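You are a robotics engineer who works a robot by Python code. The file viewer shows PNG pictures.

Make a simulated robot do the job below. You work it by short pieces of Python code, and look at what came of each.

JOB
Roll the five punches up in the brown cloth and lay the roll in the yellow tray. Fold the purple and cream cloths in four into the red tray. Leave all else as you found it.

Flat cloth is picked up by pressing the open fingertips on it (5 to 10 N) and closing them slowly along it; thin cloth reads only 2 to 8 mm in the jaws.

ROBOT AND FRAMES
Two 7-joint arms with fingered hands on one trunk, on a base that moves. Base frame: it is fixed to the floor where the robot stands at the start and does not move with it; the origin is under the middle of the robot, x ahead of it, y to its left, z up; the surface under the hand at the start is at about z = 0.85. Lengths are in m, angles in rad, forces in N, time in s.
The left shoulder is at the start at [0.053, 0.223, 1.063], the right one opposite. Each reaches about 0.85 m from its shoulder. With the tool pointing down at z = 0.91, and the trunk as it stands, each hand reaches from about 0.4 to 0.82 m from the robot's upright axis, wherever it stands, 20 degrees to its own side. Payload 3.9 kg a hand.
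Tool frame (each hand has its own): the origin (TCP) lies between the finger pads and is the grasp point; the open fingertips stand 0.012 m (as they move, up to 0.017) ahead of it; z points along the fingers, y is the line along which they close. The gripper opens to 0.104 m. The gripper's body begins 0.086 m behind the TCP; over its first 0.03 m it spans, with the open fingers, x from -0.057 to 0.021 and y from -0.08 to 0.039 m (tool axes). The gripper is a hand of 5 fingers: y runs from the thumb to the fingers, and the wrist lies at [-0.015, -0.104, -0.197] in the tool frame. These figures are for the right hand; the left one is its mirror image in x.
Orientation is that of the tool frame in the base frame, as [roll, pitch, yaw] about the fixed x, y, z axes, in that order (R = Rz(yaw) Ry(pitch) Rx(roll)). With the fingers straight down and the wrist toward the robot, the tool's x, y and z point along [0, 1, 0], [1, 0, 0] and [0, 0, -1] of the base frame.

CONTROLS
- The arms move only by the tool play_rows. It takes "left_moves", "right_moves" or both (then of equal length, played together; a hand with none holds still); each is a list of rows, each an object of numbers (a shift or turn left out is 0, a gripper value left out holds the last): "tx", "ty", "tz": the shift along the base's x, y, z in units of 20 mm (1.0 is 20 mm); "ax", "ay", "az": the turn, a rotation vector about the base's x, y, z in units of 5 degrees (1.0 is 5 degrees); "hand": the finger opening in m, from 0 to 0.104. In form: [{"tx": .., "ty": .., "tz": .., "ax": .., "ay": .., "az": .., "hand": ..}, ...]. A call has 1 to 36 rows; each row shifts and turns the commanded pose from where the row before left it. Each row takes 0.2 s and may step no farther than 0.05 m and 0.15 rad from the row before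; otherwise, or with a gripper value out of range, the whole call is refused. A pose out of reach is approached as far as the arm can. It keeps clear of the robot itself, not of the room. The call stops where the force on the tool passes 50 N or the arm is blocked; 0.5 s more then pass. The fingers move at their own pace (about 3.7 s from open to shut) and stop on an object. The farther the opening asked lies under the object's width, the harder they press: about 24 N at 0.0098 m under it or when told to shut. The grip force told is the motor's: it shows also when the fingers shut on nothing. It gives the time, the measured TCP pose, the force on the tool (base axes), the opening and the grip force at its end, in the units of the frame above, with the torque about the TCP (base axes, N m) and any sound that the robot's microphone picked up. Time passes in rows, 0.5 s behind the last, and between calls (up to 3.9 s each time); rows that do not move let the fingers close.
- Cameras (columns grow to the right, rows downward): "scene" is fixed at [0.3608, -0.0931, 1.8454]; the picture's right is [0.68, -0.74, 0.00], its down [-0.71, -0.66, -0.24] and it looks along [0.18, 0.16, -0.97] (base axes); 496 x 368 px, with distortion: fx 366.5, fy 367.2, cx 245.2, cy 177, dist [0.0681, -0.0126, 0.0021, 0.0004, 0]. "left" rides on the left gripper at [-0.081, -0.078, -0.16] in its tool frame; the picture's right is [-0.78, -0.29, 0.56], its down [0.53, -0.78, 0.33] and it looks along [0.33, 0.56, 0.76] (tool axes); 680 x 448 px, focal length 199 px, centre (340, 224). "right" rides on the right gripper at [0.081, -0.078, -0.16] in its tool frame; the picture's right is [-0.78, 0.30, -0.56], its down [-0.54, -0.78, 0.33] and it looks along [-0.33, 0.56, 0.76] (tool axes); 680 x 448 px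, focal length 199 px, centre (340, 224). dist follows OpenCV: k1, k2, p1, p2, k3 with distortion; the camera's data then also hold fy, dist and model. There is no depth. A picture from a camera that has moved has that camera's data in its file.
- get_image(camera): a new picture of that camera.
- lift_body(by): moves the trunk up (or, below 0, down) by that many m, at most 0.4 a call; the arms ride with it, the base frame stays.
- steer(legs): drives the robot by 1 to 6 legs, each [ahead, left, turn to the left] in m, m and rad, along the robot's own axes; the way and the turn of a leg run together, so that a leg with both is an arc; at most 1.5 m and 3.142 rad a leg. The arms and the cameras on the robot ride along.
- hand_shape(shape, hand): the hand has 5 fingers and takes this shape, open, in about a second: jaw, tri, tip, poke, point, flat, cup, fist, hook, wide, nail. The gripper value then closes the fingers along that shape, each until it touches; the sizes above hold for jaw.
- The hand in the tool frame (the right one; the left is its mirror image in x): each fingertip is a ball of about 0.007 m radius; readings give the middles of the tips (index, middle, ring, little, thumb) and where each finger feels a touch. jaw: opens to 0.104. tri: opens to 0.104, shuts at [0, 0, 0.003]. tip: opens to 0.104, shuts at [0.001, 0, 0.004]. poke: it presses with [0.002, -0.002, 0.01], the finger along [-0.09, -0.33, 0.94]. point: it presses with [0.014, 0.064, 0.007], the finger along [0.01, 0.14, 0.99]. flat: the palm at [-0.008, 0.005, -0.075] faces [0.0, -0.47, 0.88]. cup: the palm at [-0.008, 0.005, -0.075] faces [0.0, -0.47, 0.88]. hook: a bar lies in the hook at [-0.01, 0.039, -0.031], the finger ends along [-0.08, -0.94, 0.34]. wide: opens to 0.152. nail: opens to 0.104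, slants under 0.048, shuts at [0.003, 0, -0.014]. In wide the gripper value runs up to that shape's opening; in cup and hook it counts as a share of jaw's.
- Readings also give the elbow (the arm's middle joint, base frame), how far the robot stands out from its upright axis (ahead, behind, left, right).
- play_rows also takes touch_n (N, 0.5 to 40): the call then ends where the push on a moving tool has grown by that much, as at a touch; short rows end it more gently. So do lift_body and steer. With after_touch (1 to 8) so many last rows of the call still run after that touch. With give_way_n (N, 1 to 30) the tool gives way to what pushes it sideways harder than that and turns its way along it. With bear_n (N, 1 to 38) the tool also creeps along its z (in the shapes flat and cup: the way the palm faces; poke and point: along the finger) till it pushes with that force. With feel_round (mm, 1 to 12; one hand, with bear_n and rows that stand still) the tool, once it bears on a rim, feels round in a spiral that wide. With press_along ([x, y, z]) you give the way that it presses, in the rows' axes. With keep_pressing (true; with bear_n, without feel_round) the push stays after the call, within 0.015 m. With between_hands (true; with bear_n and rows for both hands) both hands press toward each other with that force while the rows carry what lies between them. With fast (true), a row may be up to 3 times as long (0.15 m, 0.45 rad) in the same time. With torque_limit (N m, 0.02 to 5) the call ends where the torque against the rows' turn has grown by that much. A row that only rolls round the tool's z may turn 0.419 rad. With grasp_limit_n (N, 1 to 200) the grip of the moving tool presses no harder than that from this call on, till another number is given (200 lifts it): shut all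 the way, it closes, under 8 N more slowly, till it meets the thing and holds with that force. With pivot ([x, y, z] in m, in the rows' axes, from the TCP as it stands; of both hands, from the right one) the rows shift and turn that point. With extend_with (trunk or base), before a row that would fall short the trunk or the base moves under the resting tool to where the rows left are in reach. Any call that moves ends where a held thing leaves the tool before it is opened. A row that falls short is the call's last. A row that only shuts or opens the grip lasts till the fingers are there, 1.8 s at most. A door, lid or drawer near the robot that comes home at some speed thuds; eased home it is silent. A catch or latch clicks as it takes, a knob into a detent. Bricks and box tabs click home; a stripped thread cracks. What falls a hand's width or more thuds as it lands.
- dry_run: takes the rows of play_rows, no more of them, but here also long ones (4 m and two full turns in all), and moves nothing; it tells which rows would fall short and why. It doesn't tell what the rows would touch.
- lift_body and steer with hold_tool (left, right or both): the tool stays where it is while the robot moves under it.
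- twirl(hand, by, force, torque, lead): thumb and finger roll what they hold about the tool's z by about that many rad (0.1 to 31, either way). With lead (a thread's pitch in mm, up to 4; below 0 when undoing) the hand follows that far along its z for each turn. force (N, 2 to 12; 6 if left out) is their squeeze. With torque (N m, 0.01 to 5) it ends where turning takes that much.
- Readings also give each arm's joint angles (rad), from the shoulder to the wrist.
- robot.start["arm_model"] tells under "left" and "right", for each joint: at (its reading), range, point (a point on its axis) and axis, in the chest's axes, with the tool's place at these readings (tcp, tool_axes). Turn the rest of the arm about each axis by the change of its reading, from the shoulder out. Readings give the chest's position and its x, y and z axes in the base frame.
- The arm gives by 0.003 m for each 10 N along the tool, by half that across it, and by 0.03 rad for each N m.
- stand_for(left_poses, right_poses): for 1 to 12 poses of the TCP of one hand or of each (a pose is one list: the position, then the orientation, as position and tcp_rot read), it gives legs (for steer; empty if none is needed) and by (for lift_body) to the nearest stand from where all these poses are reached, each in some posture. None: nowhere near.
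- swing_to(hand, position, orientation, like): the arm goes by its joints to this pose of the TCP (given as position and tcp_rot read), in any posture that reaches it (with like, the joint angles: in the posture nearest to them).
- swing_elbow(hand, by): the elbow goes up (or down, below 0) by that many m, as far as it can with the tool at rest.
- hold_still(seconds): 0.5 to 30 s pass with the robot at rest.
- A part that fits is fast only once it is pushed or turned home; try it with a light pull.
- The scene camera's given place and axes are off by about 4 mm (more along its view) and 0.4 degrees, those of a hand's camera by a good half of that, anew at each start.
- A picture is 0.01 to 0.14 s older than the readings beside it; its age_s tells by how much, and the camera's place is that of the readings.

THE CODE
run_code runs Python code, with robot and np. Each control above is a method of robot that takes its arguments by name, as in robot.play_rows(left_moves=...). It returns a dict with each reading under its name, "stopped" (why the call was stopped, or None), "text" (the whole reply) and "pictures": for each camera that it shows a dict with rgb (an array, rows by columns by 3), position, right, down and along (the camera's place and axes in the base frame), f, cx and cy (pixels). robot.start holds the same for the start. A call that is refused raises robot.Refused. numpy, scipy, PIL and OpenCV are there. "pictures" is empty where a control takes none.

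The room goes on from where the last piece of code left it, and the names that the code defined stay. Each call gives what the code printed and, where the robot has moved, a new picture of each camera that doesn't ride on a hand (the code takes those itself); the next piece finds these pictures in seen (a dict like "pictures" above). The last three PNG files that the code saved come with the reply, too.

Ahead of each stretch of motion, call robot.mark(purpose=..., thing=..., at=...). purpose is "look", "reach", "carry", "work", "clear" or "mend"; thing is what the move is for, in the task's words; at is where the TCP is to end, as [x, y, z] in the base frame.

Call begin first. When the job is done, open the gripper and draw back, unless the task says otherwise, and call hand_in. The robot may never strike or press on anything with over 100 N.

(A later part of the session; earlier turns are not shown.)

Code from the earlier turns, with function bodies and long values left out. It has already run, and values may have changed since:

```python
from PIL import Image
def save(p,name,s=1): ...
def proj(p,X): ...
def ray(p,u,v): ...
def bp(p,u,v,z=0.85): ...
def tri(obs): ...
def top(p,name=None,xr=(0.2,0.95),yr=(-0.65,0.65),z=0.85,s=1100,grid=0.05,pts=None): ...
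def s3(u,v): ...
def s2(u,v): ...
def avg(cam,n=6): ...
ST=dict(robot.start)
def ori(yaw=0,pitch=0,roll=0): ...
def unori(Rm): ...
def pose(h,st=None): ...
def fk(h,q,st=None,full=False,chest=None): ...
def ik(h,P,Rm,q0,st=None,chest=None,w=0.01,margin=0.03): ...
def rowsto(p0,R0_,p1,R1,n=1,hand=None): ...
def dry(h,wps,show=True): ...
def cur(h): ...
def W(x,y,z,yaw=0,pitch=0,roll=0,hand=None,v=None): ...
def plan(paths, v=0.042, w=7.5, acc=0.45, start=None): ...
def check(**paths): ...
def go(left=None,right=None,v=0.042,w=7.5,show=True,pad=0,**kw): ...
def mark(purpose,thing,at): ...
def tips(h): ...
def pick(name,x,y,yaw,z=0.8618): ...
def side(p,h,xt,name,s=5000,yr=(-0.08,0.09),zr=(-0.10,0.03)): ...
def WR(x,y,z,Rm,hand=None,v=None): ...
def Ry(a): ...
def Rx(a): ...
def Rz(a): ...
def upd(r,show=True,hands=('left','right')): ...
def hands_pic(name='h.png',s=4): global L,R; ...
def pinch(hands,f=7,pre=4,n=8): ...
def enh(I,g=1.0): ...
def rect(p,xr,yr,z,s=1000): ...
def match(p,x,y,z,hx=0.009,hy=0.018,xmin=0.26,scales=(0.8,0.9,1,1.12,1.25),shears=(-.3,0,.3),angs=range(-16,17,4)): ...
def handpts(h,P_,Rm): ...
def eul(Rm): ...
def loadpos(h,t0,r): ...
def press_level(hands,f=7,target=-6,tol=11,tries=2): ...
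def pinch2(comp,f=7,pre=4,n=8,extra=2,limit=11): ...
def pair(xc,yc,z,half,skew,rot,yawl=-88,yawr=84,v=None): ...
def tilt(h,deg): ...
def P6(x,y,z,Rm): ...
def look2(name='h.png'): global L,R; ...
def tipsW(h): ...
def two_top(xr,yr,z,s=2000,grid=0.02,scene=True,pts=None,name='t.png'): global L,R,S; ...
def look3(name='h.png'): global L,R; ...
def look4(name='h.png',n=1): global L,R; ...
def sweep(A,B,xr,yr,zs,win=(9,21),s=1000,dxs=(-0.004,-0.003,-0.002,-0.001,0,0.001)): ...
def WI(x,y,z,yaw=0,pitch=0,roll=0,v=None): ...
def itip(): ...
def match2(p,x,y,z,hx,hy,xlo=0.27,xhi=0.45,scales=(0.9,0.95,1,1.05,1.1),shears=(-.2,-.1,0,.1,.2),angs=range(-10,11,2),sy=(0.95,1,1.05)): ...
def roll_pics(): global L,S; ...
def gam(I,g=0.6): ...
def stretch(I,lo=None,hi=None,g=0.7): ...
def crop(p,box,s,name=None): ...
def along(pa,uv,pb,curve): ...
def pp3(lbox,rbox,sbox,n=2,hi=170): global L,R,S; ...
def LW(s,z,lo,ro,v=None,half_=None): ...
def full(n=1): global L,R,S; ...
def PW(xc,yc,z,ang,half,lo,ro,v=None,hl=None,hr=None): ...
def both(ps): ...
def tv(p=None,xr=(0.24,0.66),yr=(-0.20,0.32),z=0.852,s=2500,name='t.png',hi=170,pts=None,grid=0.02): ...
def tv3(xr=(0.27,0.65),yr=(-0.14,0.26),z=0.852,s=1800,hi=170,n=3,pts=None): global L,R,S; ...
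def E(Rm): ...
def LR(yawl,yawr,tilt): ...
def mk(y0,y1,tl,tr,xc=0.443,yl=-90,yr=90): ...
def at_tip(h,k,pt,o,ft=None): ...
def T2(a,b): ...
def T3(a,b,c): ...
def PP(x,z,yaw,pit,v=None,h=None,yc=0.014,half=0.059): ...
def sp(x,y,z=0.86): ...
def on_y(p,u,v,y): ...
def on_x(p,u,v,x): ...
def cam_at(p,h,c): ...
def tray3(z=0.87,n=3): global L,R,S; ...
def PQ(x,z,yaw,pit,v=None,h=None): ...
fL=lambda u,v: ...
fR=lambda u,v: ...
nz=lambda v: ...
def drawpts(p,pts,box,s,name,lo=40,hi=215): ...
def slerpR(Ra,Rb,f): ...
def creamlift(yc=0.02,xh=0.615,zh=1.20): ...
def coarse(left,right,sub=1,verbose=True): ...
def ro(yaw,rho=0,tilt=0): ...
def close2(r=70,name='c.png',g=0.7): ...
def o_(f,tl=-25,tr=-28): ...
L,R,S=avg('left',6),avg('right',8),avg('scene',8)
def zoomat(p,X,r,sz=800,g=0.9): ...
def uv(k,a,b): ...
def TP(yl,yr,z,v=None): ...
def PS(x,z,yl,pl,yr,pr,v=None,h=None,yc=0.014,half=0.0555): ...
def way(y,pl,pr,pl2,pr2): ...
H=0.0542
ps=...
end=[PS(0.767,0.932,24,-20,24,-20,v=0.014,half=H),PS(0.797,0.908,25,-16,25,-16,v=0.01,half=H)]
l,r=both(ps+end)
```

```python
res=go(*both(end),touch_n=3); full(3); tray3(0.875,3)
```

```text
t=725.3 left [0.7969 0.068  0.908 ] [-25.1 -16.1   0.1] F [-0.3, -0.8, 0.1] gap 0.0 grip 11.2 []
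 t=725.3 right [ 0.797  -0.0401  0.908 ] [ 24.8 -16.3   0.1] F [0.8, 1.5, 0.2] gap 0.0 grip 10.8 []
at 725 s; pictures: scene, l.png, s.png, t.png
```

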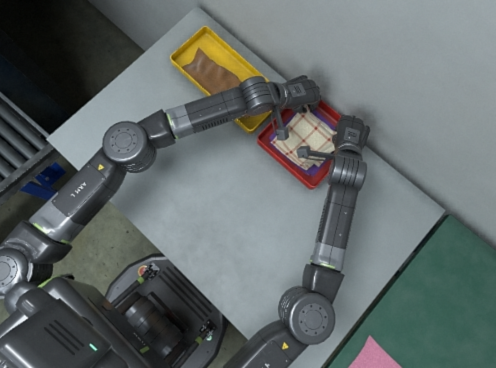

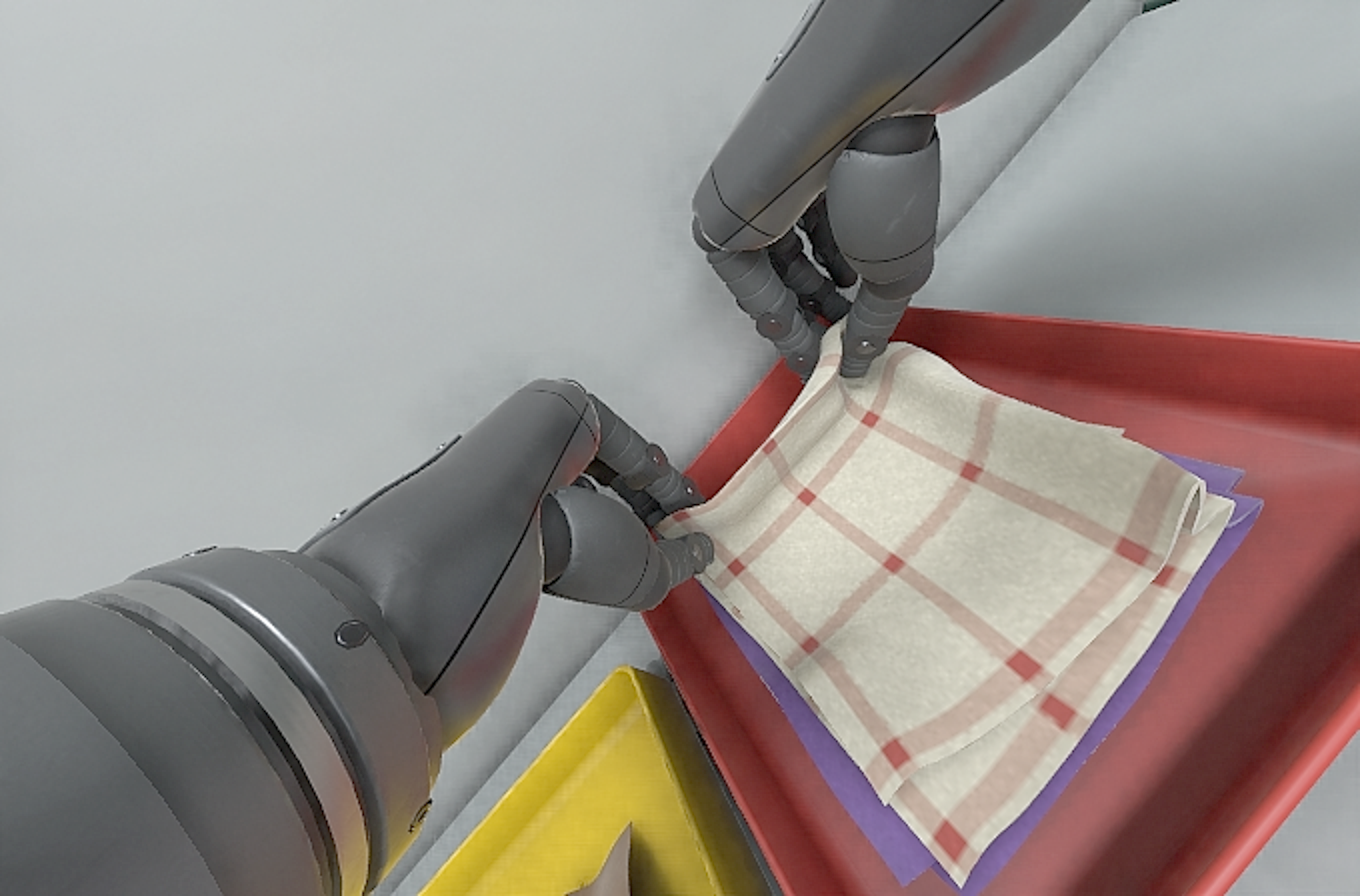

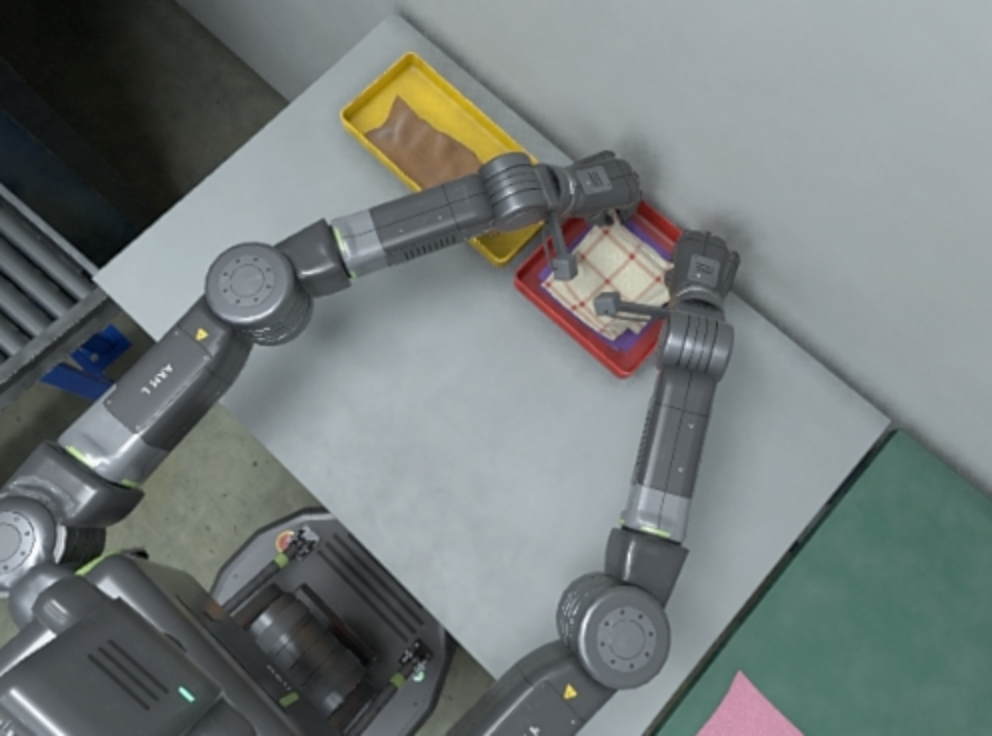

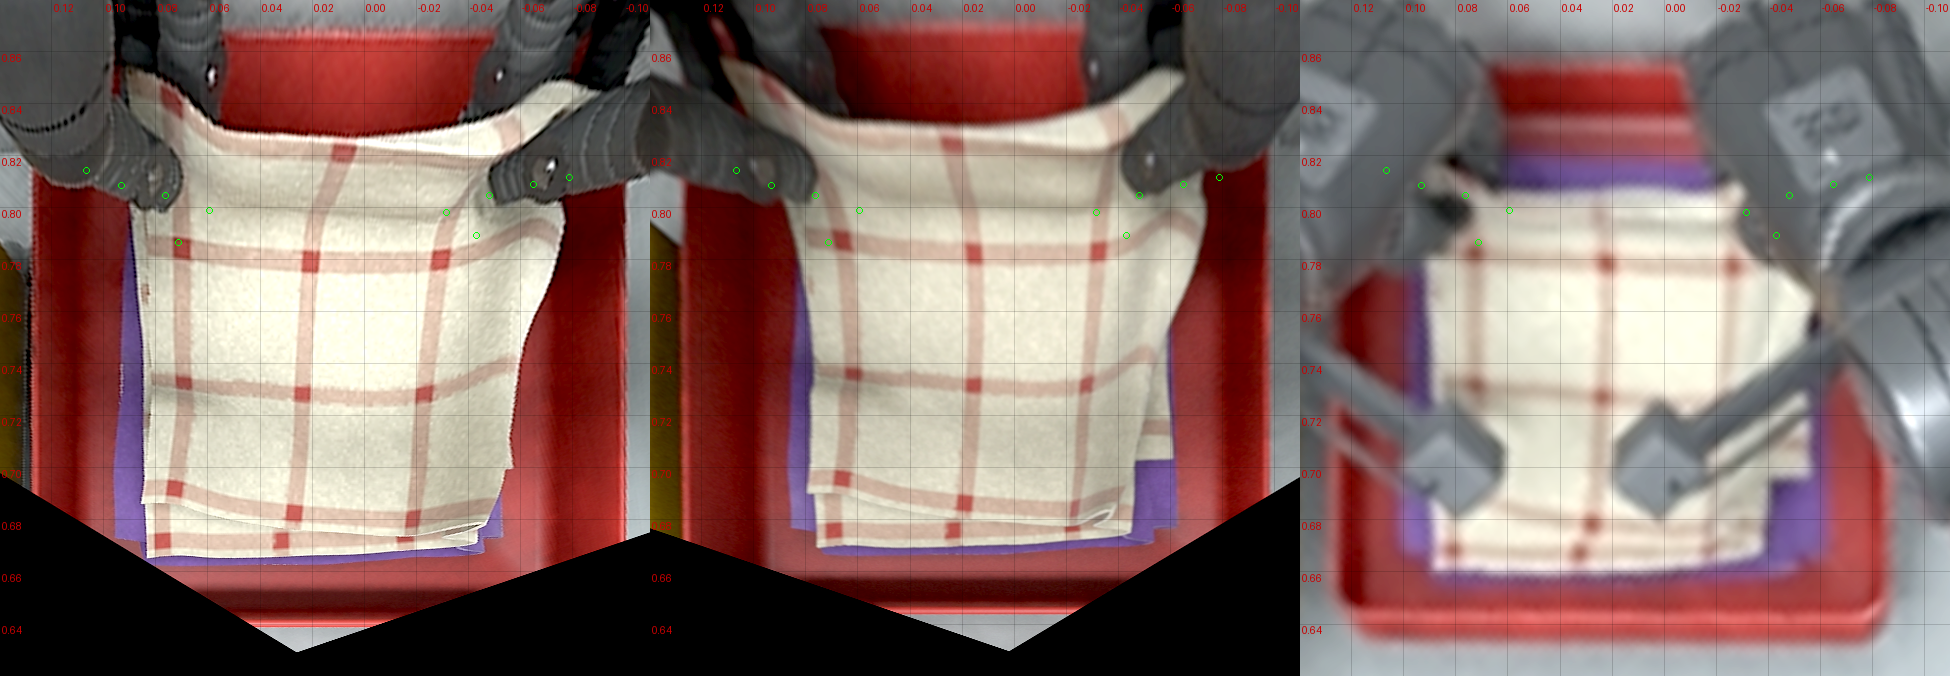

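```python
mark('clear','cream cloth',(0.79,0.075,0.96))
rows=[dict(hand=0.022) for i in range(4)]
res=robot.play_rows(left_moves=rows,right_moves=rows); upd(res)
L,R=avg('left',2),avg('right',3); close2(150)
```

```text
t=726.9 left [0.797  0.0684 0.9079] [-25.1 -16.1   0.1] F [-0.2, 0.3, 0.4] gap 0.0227 grip 0.2 []
 t=726.9 right [ 0.7971 -0.0402  0.908 ] [ 24.8 -16.3   0.1] F [0.4, 0.4, 0.3] gap 0.0225 grip 0.0 []
at 727 s; pictures: scene, c.png
```

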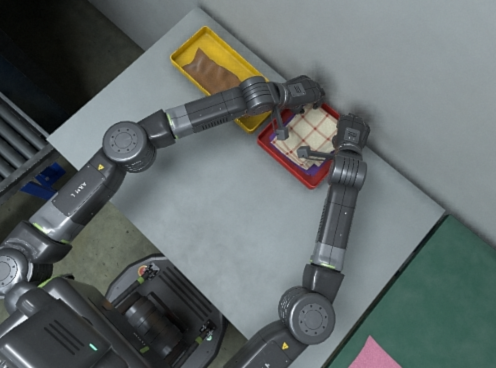

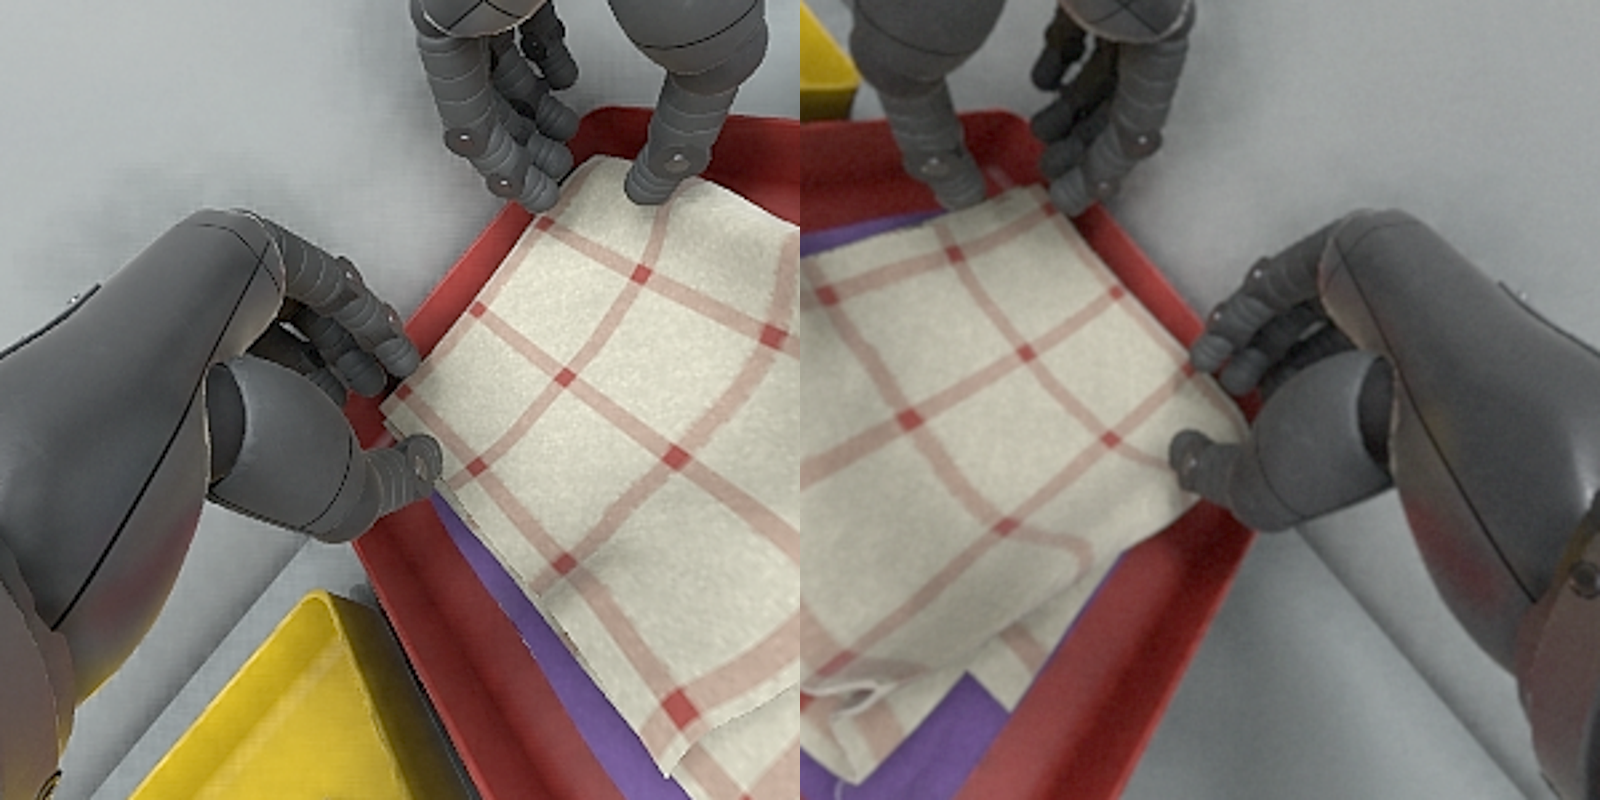

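```python
ps=[PS(0.792,0.94,25,-17,25,-17,v=0.02,half=0.058),PS(0.73,0.975,30,-22,30,-22,v=0.035,half=0.125)]
l,r=both(ps)
if check(left=l,right=r):
    mark('clear','cream cloth',(0.73,0.139,0.975))
    res=go(l,r); tray3(0.872,4); full(4); print(L['position'],R['position'])
```

```text
6 rows: every row is in reach
 t=729.4 left [0.7296 0.1389 0.9749] [-30.1 -21.8  -0.3] F [-0.4, -0.1, 0.6] gap 0.0227 grip 0.1 []
 t=729.4 right [ 0.7302 -0.1112  0.9752] [ 30.2 -21.9  -0.2] F [0.5, 0.4, 0.3] gap 0.0225 grip 0.1 []
[0.5762 0.1358 1.0942] [ 0.5763 -0.1081  1.0938]
at 729 s; pictures: scene, r.png, l.png, s.png
```

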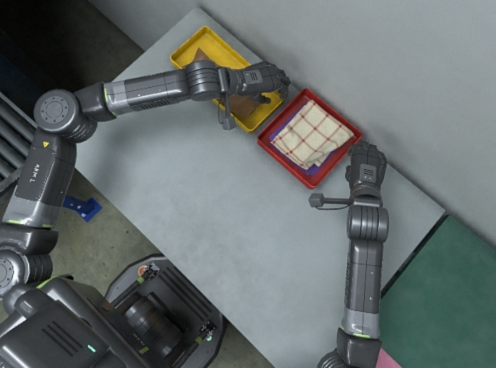

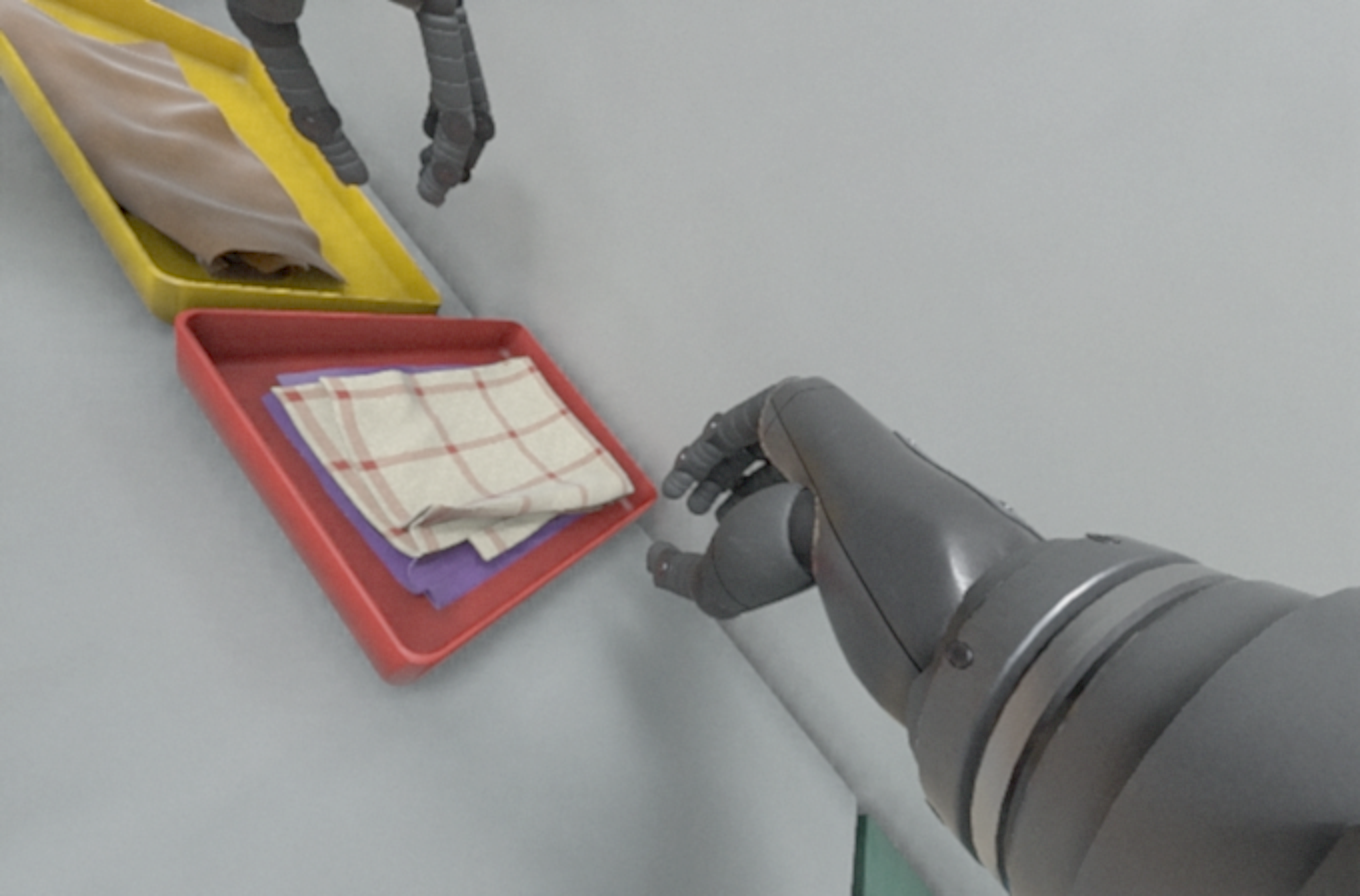

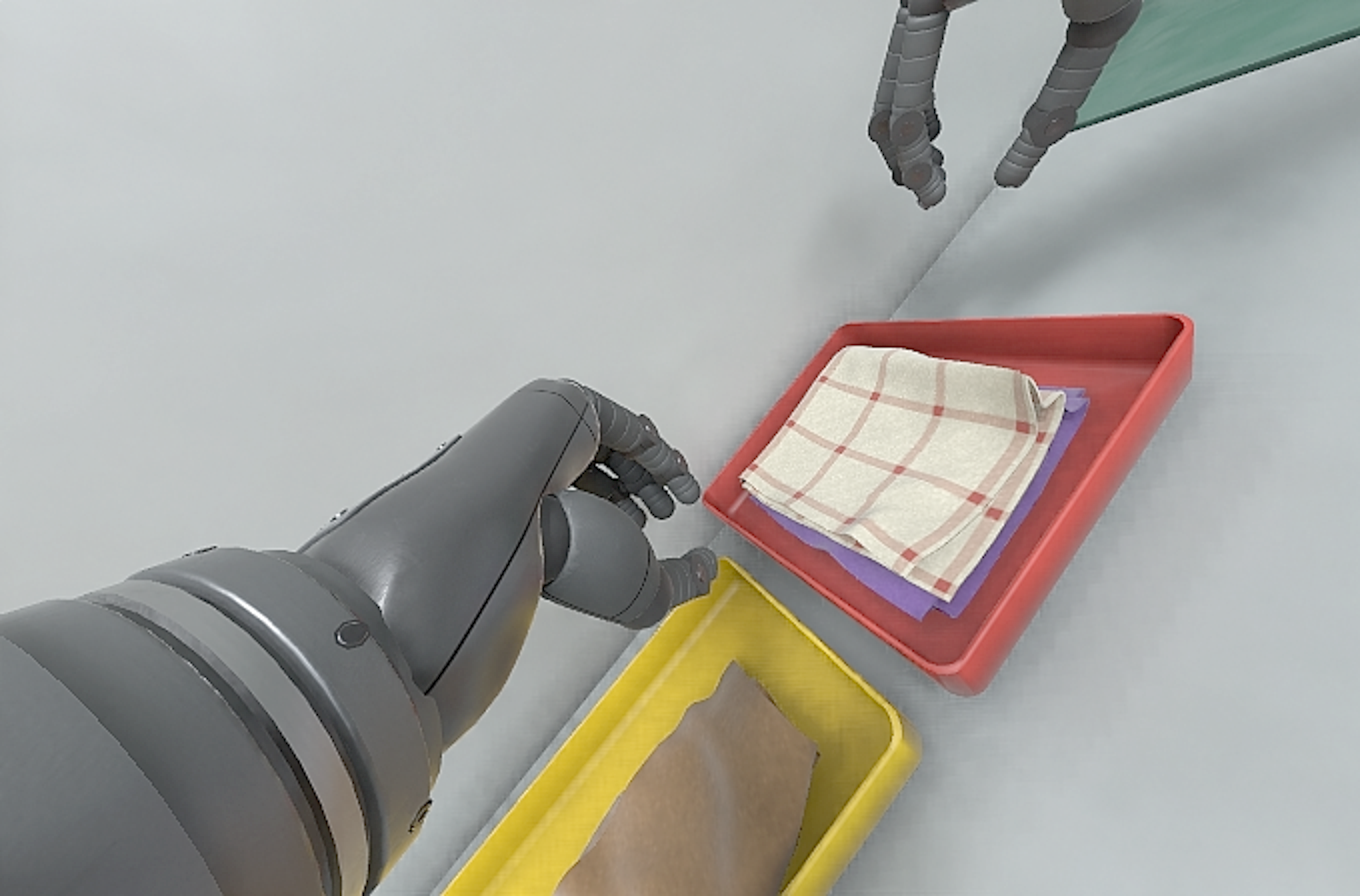

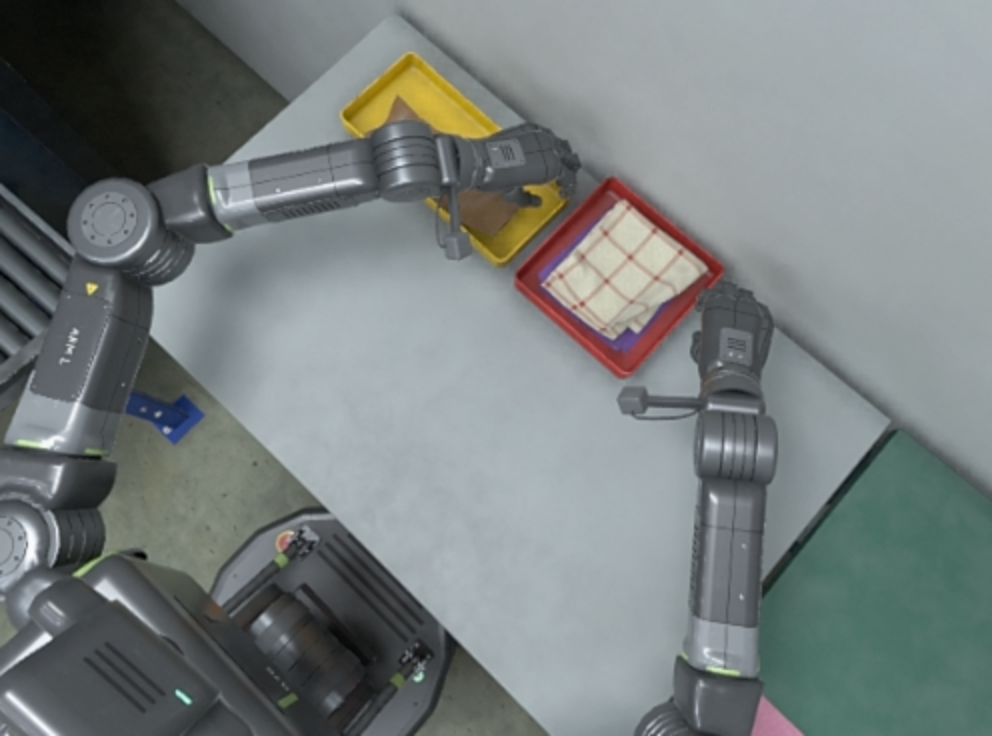

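```python
L,R=avg('left',8),avg('right',10)
a=Image.fromarray(L['rgb']).crop((360,160,560,320)).resize((1400,1120),Image.LANCZOS); a.save('l.png')
b=Image.fromarray(R['rgb']).crop((120,165,330,315)).resize((1470,1050),Image.LANCZOS); b.save('r.png')
tray3(0.868,4)
```

```text
at 729 s; pictures: l.png, r.png, t.png
```

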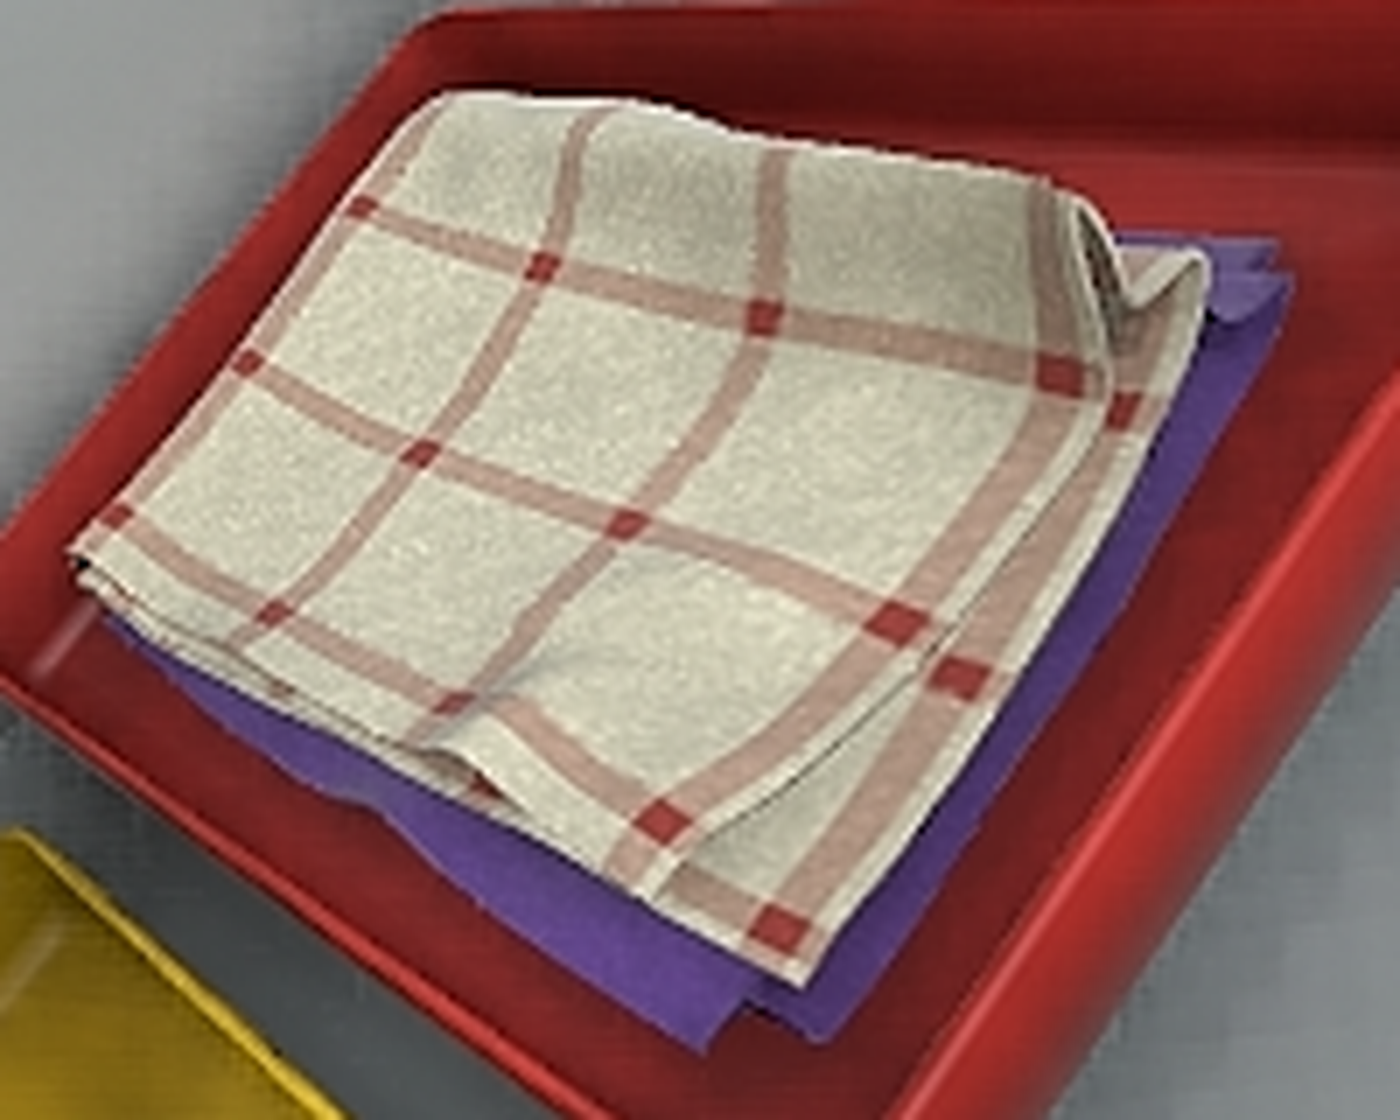

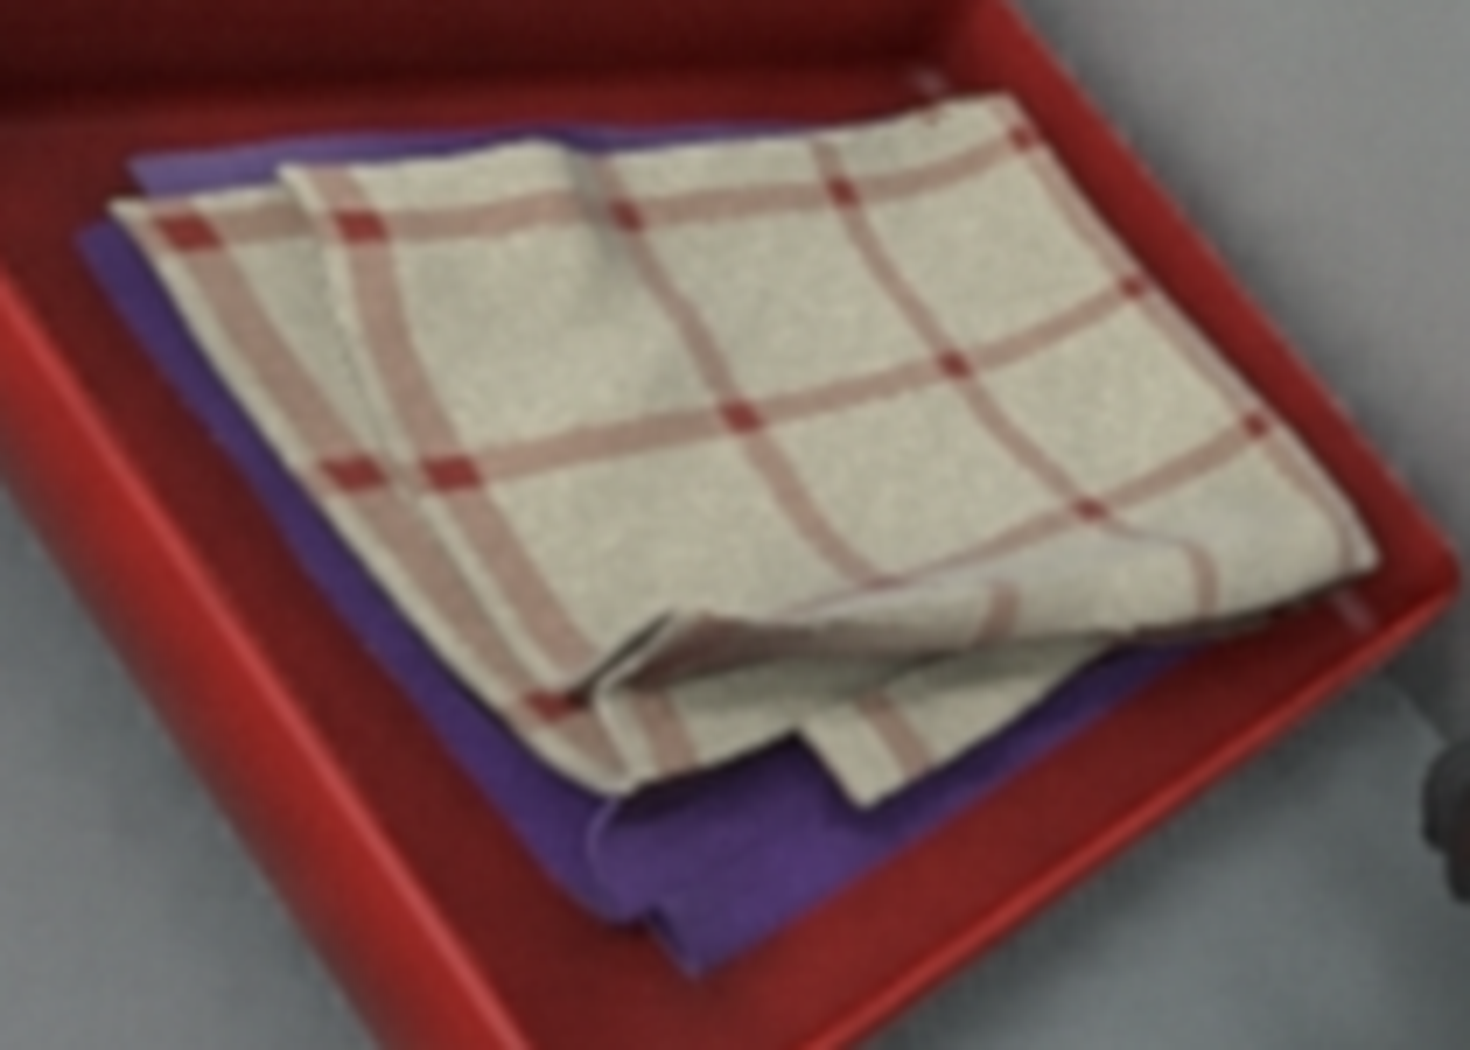

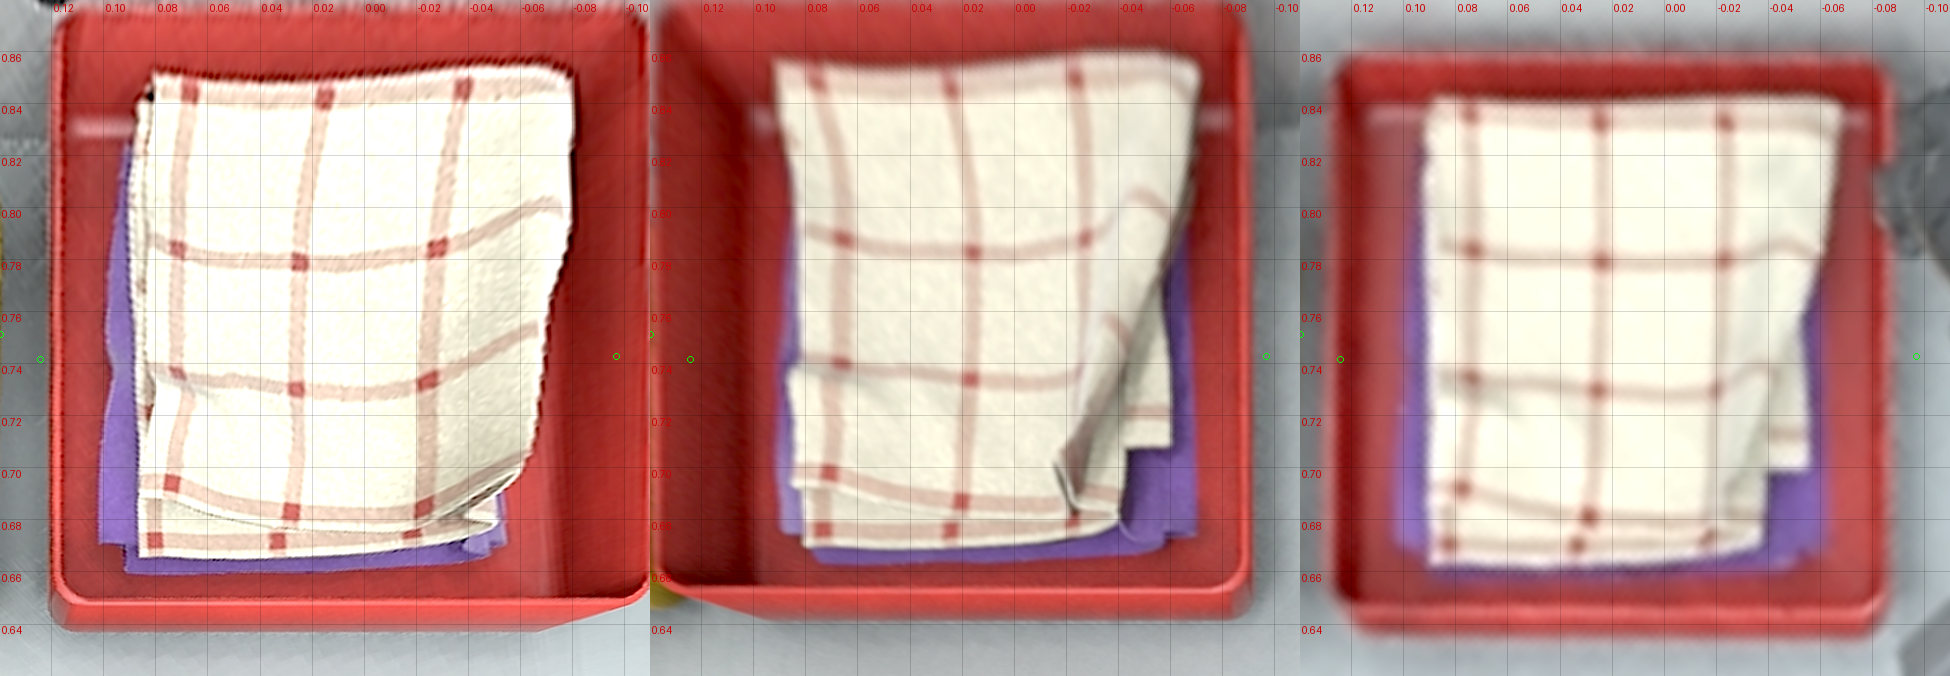

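```python
def T2(a,b): return tri([(L,360+a[0]/7-0.5,160+a[1]/7-0.5),(R,120+b[0]/7-0.5,165+b[1]/7-0.5)])
for nm,a,b in [('fin tip',(1075,200),(672,612)),('far left',(68,550),(1012,95)),('far right',(455,92),(1378,560)),('r3c1',(247,362),(1133,288)),('r3c2',(358,208),(1255,425)),('r1c1',(627,522),(740,415)),('r2c2',(541,266),(1090,510)),('r2c1',(421,453),(953,364)),('near-left 2nd',(805,985),(108,205)),('near-left top',(648,895),(278,165)),('low lobe',(1205,255),(622,792)),('purple nl',(705,1053),(128,160)),('purple nr',(1278,240),(695,975))]:
    X,e=T2(a,b); print(nm,X.round(4),e)
```

```text
fin tip [ 0.6814 -0.0299  0.9029] [array([-1.2, -0.5]), array([-1.2,  0.7])]
far left [0.8435 0.0823 0.8763] [array([-0.7, -0.6]), array([-0.8,  0.5])]
far right [ 0.8376 -0.072   0.878 ] [array([-1.1, -0.8]), array([-1.2,  0.9])]
r3c1 [0.8342 0.0188 0.8763] [array([-0.4, -0.3]), array([-0.4,  0.3])]
r3c2 [ 0.8325 -0.0285  0.8809] [array([-0.4, -0.3]), array([-0.4,  0.3])]
r1c1 [0.7376 0.0211 0.8603] [array([-1. , -0.7]), array([-1.1,  0.6])]
r2c2 [ 0.7851 -0.0281  0.8695] [array([-0.6, -0.4]), array([-0.6,  0.4])]
r2c1 [0.7883 0.0201 0.8599] [array([-0.7, -0.5]), array([-0.7,  0.5])]
near-left 2nd [0.6697 0.0843 0.8626] [array([-1.9, -1.3]), array([-2.2,  0.6])]
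near-left top [0.6913 0.0852 0.8679] [array([-1.4, -1. ]), array([-1.6,  0.5])]
low lobe [ 0.6747 -0.0429  0.8777] [array([-1.3, -0.5]), array([-1.3,  0.8])]
purple nl [0.6784 0.0994 0.8553] [array([-2. , -1.5]), array([-2.4,  0.6])]
purple nr [ 0.6785 -0.0673  0.854 ] [array([-2. , -0.6]), array([-1.8,  1.2])]
at 729 s; pictures: none, as the robot has not moved
```

```python
ftc=[[0.006,0.007,0.004],[-0.011,0.007,0.004],[-0.027,0.008,0],[-0.042,0.01,-0.012],[0,-0.008,0.003]]
def stroke(o):
    pts=[(0.695,-0.03,0.935,0.03),(0.689,-0.014,0.897,0.016),(0.690,-0.035,0.892,0.008),(0.691,-0.047,0.881,0.007)]
    return [W(*at_tip('right',0,p[:3],o,ftc),*o,hand=0.0,v=p[3]) for p in pts]
for o in [(70,0,0),(70,0,-10),(65,-10,0),(65,0,-10),(60,0,0),(60,-10,-8),(55,-10,0)]:
    s_=stroke(o); print(o,s_[-1]['p'][:3].round(3),end=' '); check(right=s_+[W(*(s_[-1]['p'][:3]-[0,0,0.012]),*o)])
    print('   tips',[ (s_[-1]['p'][:3]+ori(*o)@np.array(t)).round(3).tolist() for t in ftc])
```

```text
(70, 0, 0) [ 0.694 -0.056  0.885] 17 rows: every row is in reach
   tips [[0.691, -0.047, 0.881], [0.707, -0.053, 0.881], [0.722, -0.057, 0.885], [0.737, -0.061, 0.897], [0.692, -0.063, 0.882]]
(70, 0, -10) [ 0.694 -0.055  0.886] 17 rows: every row is in reach
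   tips [[0.691, -0.047, 0.881], [0.707, -0.053, 0.884], [0.721, -0.057, 0.891], [0.734, -0.059, 0.905], [0.691, -0.063, 0.883]]
(65, -10, 0) [ 0.693 -0.056  0.884] 16 rows: every row is in reach
   tips [[0.691, -0.047, 0.881], [0.706, -0.054, 0.881], [0.721, -0.061, 0.885], [0.735, -0.067, 0.897], [0.69, -0.063, 0.879]]
(65, 0, -10) [ 0.693 -0.056  0.886] 16 rows: every row is in reach
   tips [[0.691, -0.047, 0.881], [0.706, -0.054, 0.884], [0.72, -0.06, 0.891], [0.733, -0.063, 0.905], [0.69, -0.063, 0.883]]
(60, 0, 0) [ 0.693 -0.056  0.885] 16 rows: every row is in reach
   tips [[0.691, -0.047, 0.881], [0.706, -0.056, 0.881], [0.72, -0.063, 0.885], [0.734, -0.068, 0.897], [0.689, -0.063, 0.882]]
(60, -10, -8) [ 0.692 -0.056  0.885] 15 rows: every row is in reach
   tips [[0.691, -0.047, 0.881], [0.705, -0.056, 0.883], [0.719, -0.063, 0.89], [0.73, -0.07, 0.904], [0.688, -0.063, 0.88]]
(55, -10, 0) [ 0.692 -0.057  0.884] 15 rows: every row is in reach
   tips [[0.691, -0.047, 0.881], [0.705, -0.057, 0.881], [0.718, -0.066, 0.885], [0.73, -0.074, 0.897], [0.687, -0.063, 0.879]]
at 729 s; pictures: scene
```

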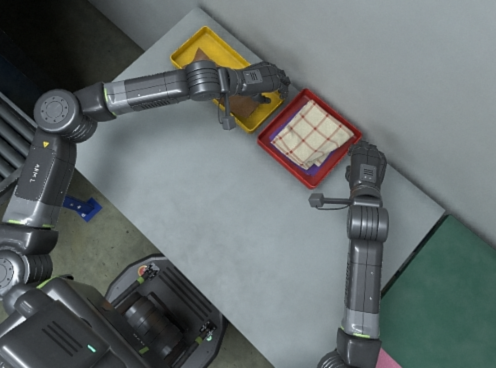

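```python
o=(70,0,0)
pts=[(0.695,-0.012,0.935,0.03),(0.690,0.001,0.897,0.016),(0.691,-0.024,0.892,0.008),(0.692,-0.040,0.882,0.007)]
s_=[W(*at_tip('right',0,p[:3],o,ftc),*o,hand=0.0,v=p[3]) for p in pts]
if check(right=s_):
    mark('work','cream cloth',(0.695,-0.049,0.877))
    res=go(None,s_)
    if not res['stopped']:
        res=robot.play_rows(right_moves=[{} for i in range(8)],bear_n=3.5); upd(res)
    L,R=avg('left',4),avg('right',4)
    Image.fromarray(L['rgb']).crop((360,110,620,330)).resize((1300,1100),Image.LANCZOS).save('l.png')
    gam(Image.fromarray(R['rgb']).resize((1360,896),Image.BICUBIC)).save('r.png')
```

```text
17 rows: every row is in reach
 t=734.0 right [ 0.6954 -0.0484  0.886 ] [69.9  0.2  0.3] F [0.7, 0.5, 0.6] gap 0.0 grip 11.4 []
 t=736.3 left [0.7301 0.1395 0.9748] [-30.1 -21.8  -0.3] F [-0.5, 0.2, 0.1] gap 0.0227 grip 0.1 []
 t=736.3 right [ 0.6953 -0.0485  0.877 ] [69.9  0.2  0.3] F [0.3, 0.5, 0.2] gap 0.0 grip 11.3 []
at 740 s; pictures: scene, l.png, r.png
```

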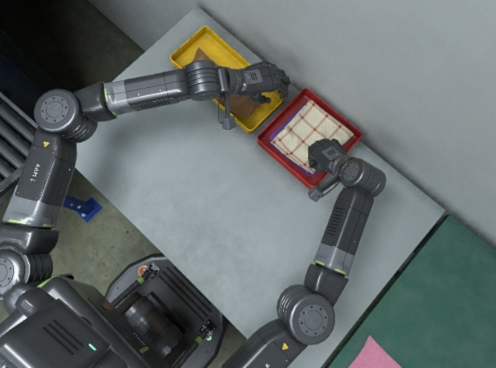

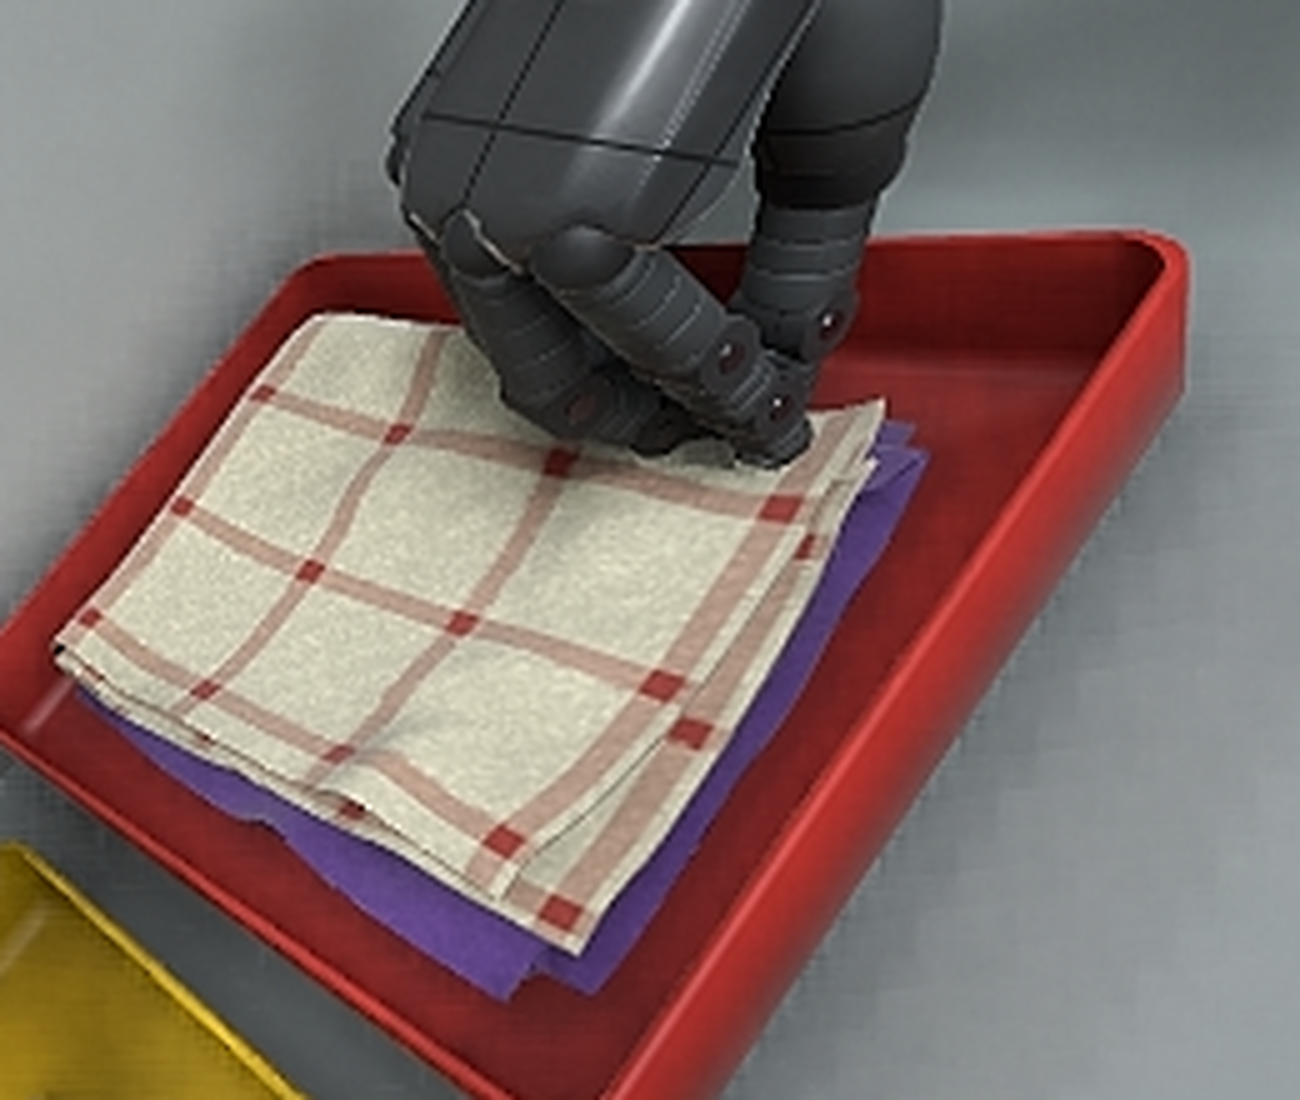

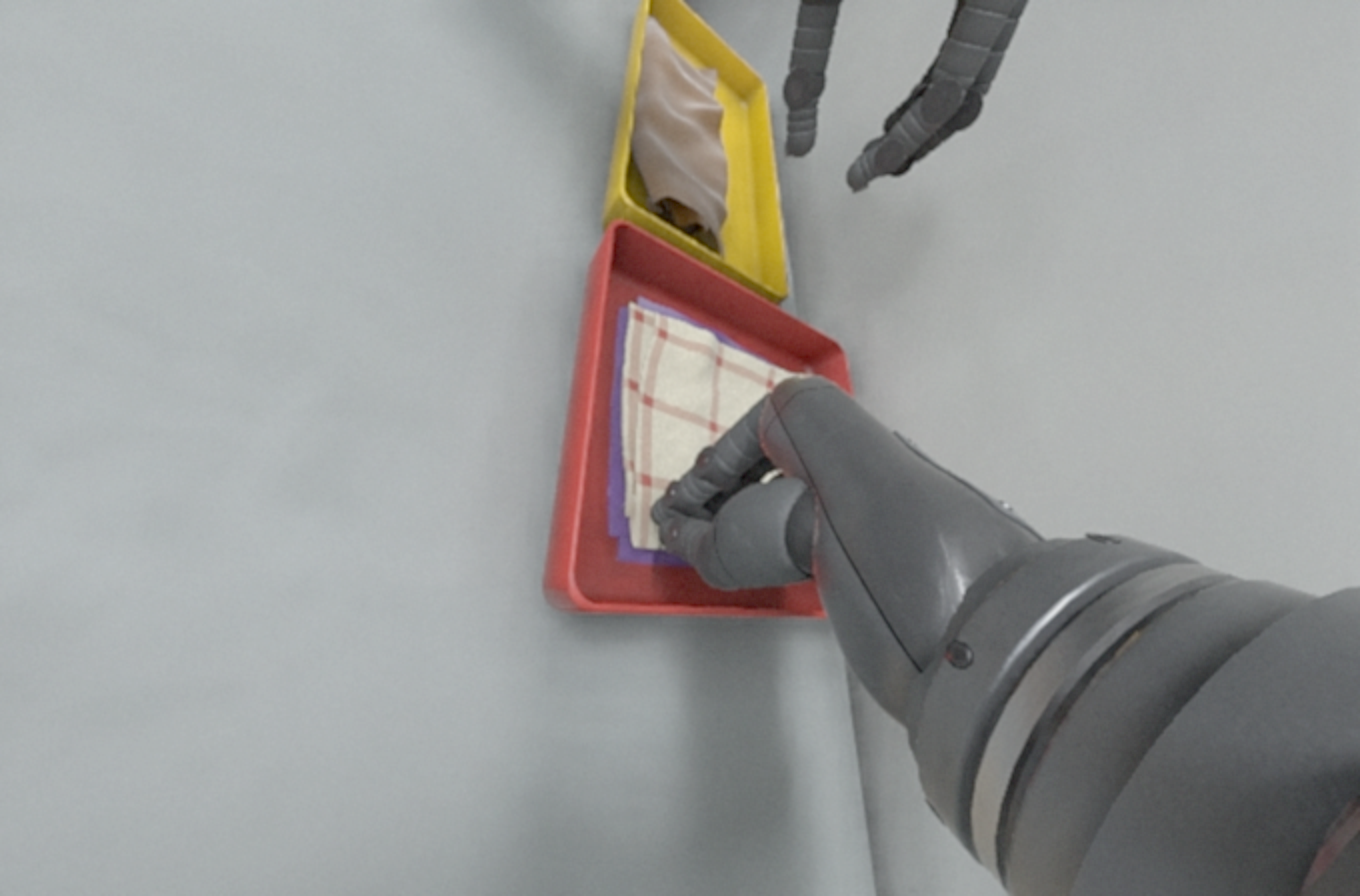

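```python
res=robot.play_rows(right_moves=[{} for i in range(7)],bear_n=4); upd(res)
mark('clear','cream cloth',(0.66,-0.11,0.97))
res=go(None,[W(0.695,-0.05,0.915,68,0,0,v=0.02),W(0.66,-0.13,0.97,40,-12,0,hand=0.08)])
L,R=avg('left',6),avg('right',6)
Image.fromarray(L['rgb']).crop((360,160,560,320)).resize((1400,1120),Image.LANCZOS).save('l.png')
gam(Image.fromarray(R['rgb']).resize((1360,896),Image.BICUBIC)).save('r.png')
```

```text
t=743.5 left [0.7298 0.1397 0.9749] [-30.1 -21.8  -0.3] F [-0.4, 0.3, 0.2] gap 0.0227 grip 0.0 []
 t=743.5 right [ 0.6952 -0.0481  0.872 ] [69.9  0.1  0.2] F [0.1, 1.1, 3.6] gap 0.0 grip 11.5 []
 t=745.6 right [ 0.6586 -0.1311  0.9683] [ 40.3 -11.9   0. ] F [0.3, 0.7, -0.2] gap 0.0794 grip 0.2 []
at 746 s; pictures: scene, l.png, r.png
```

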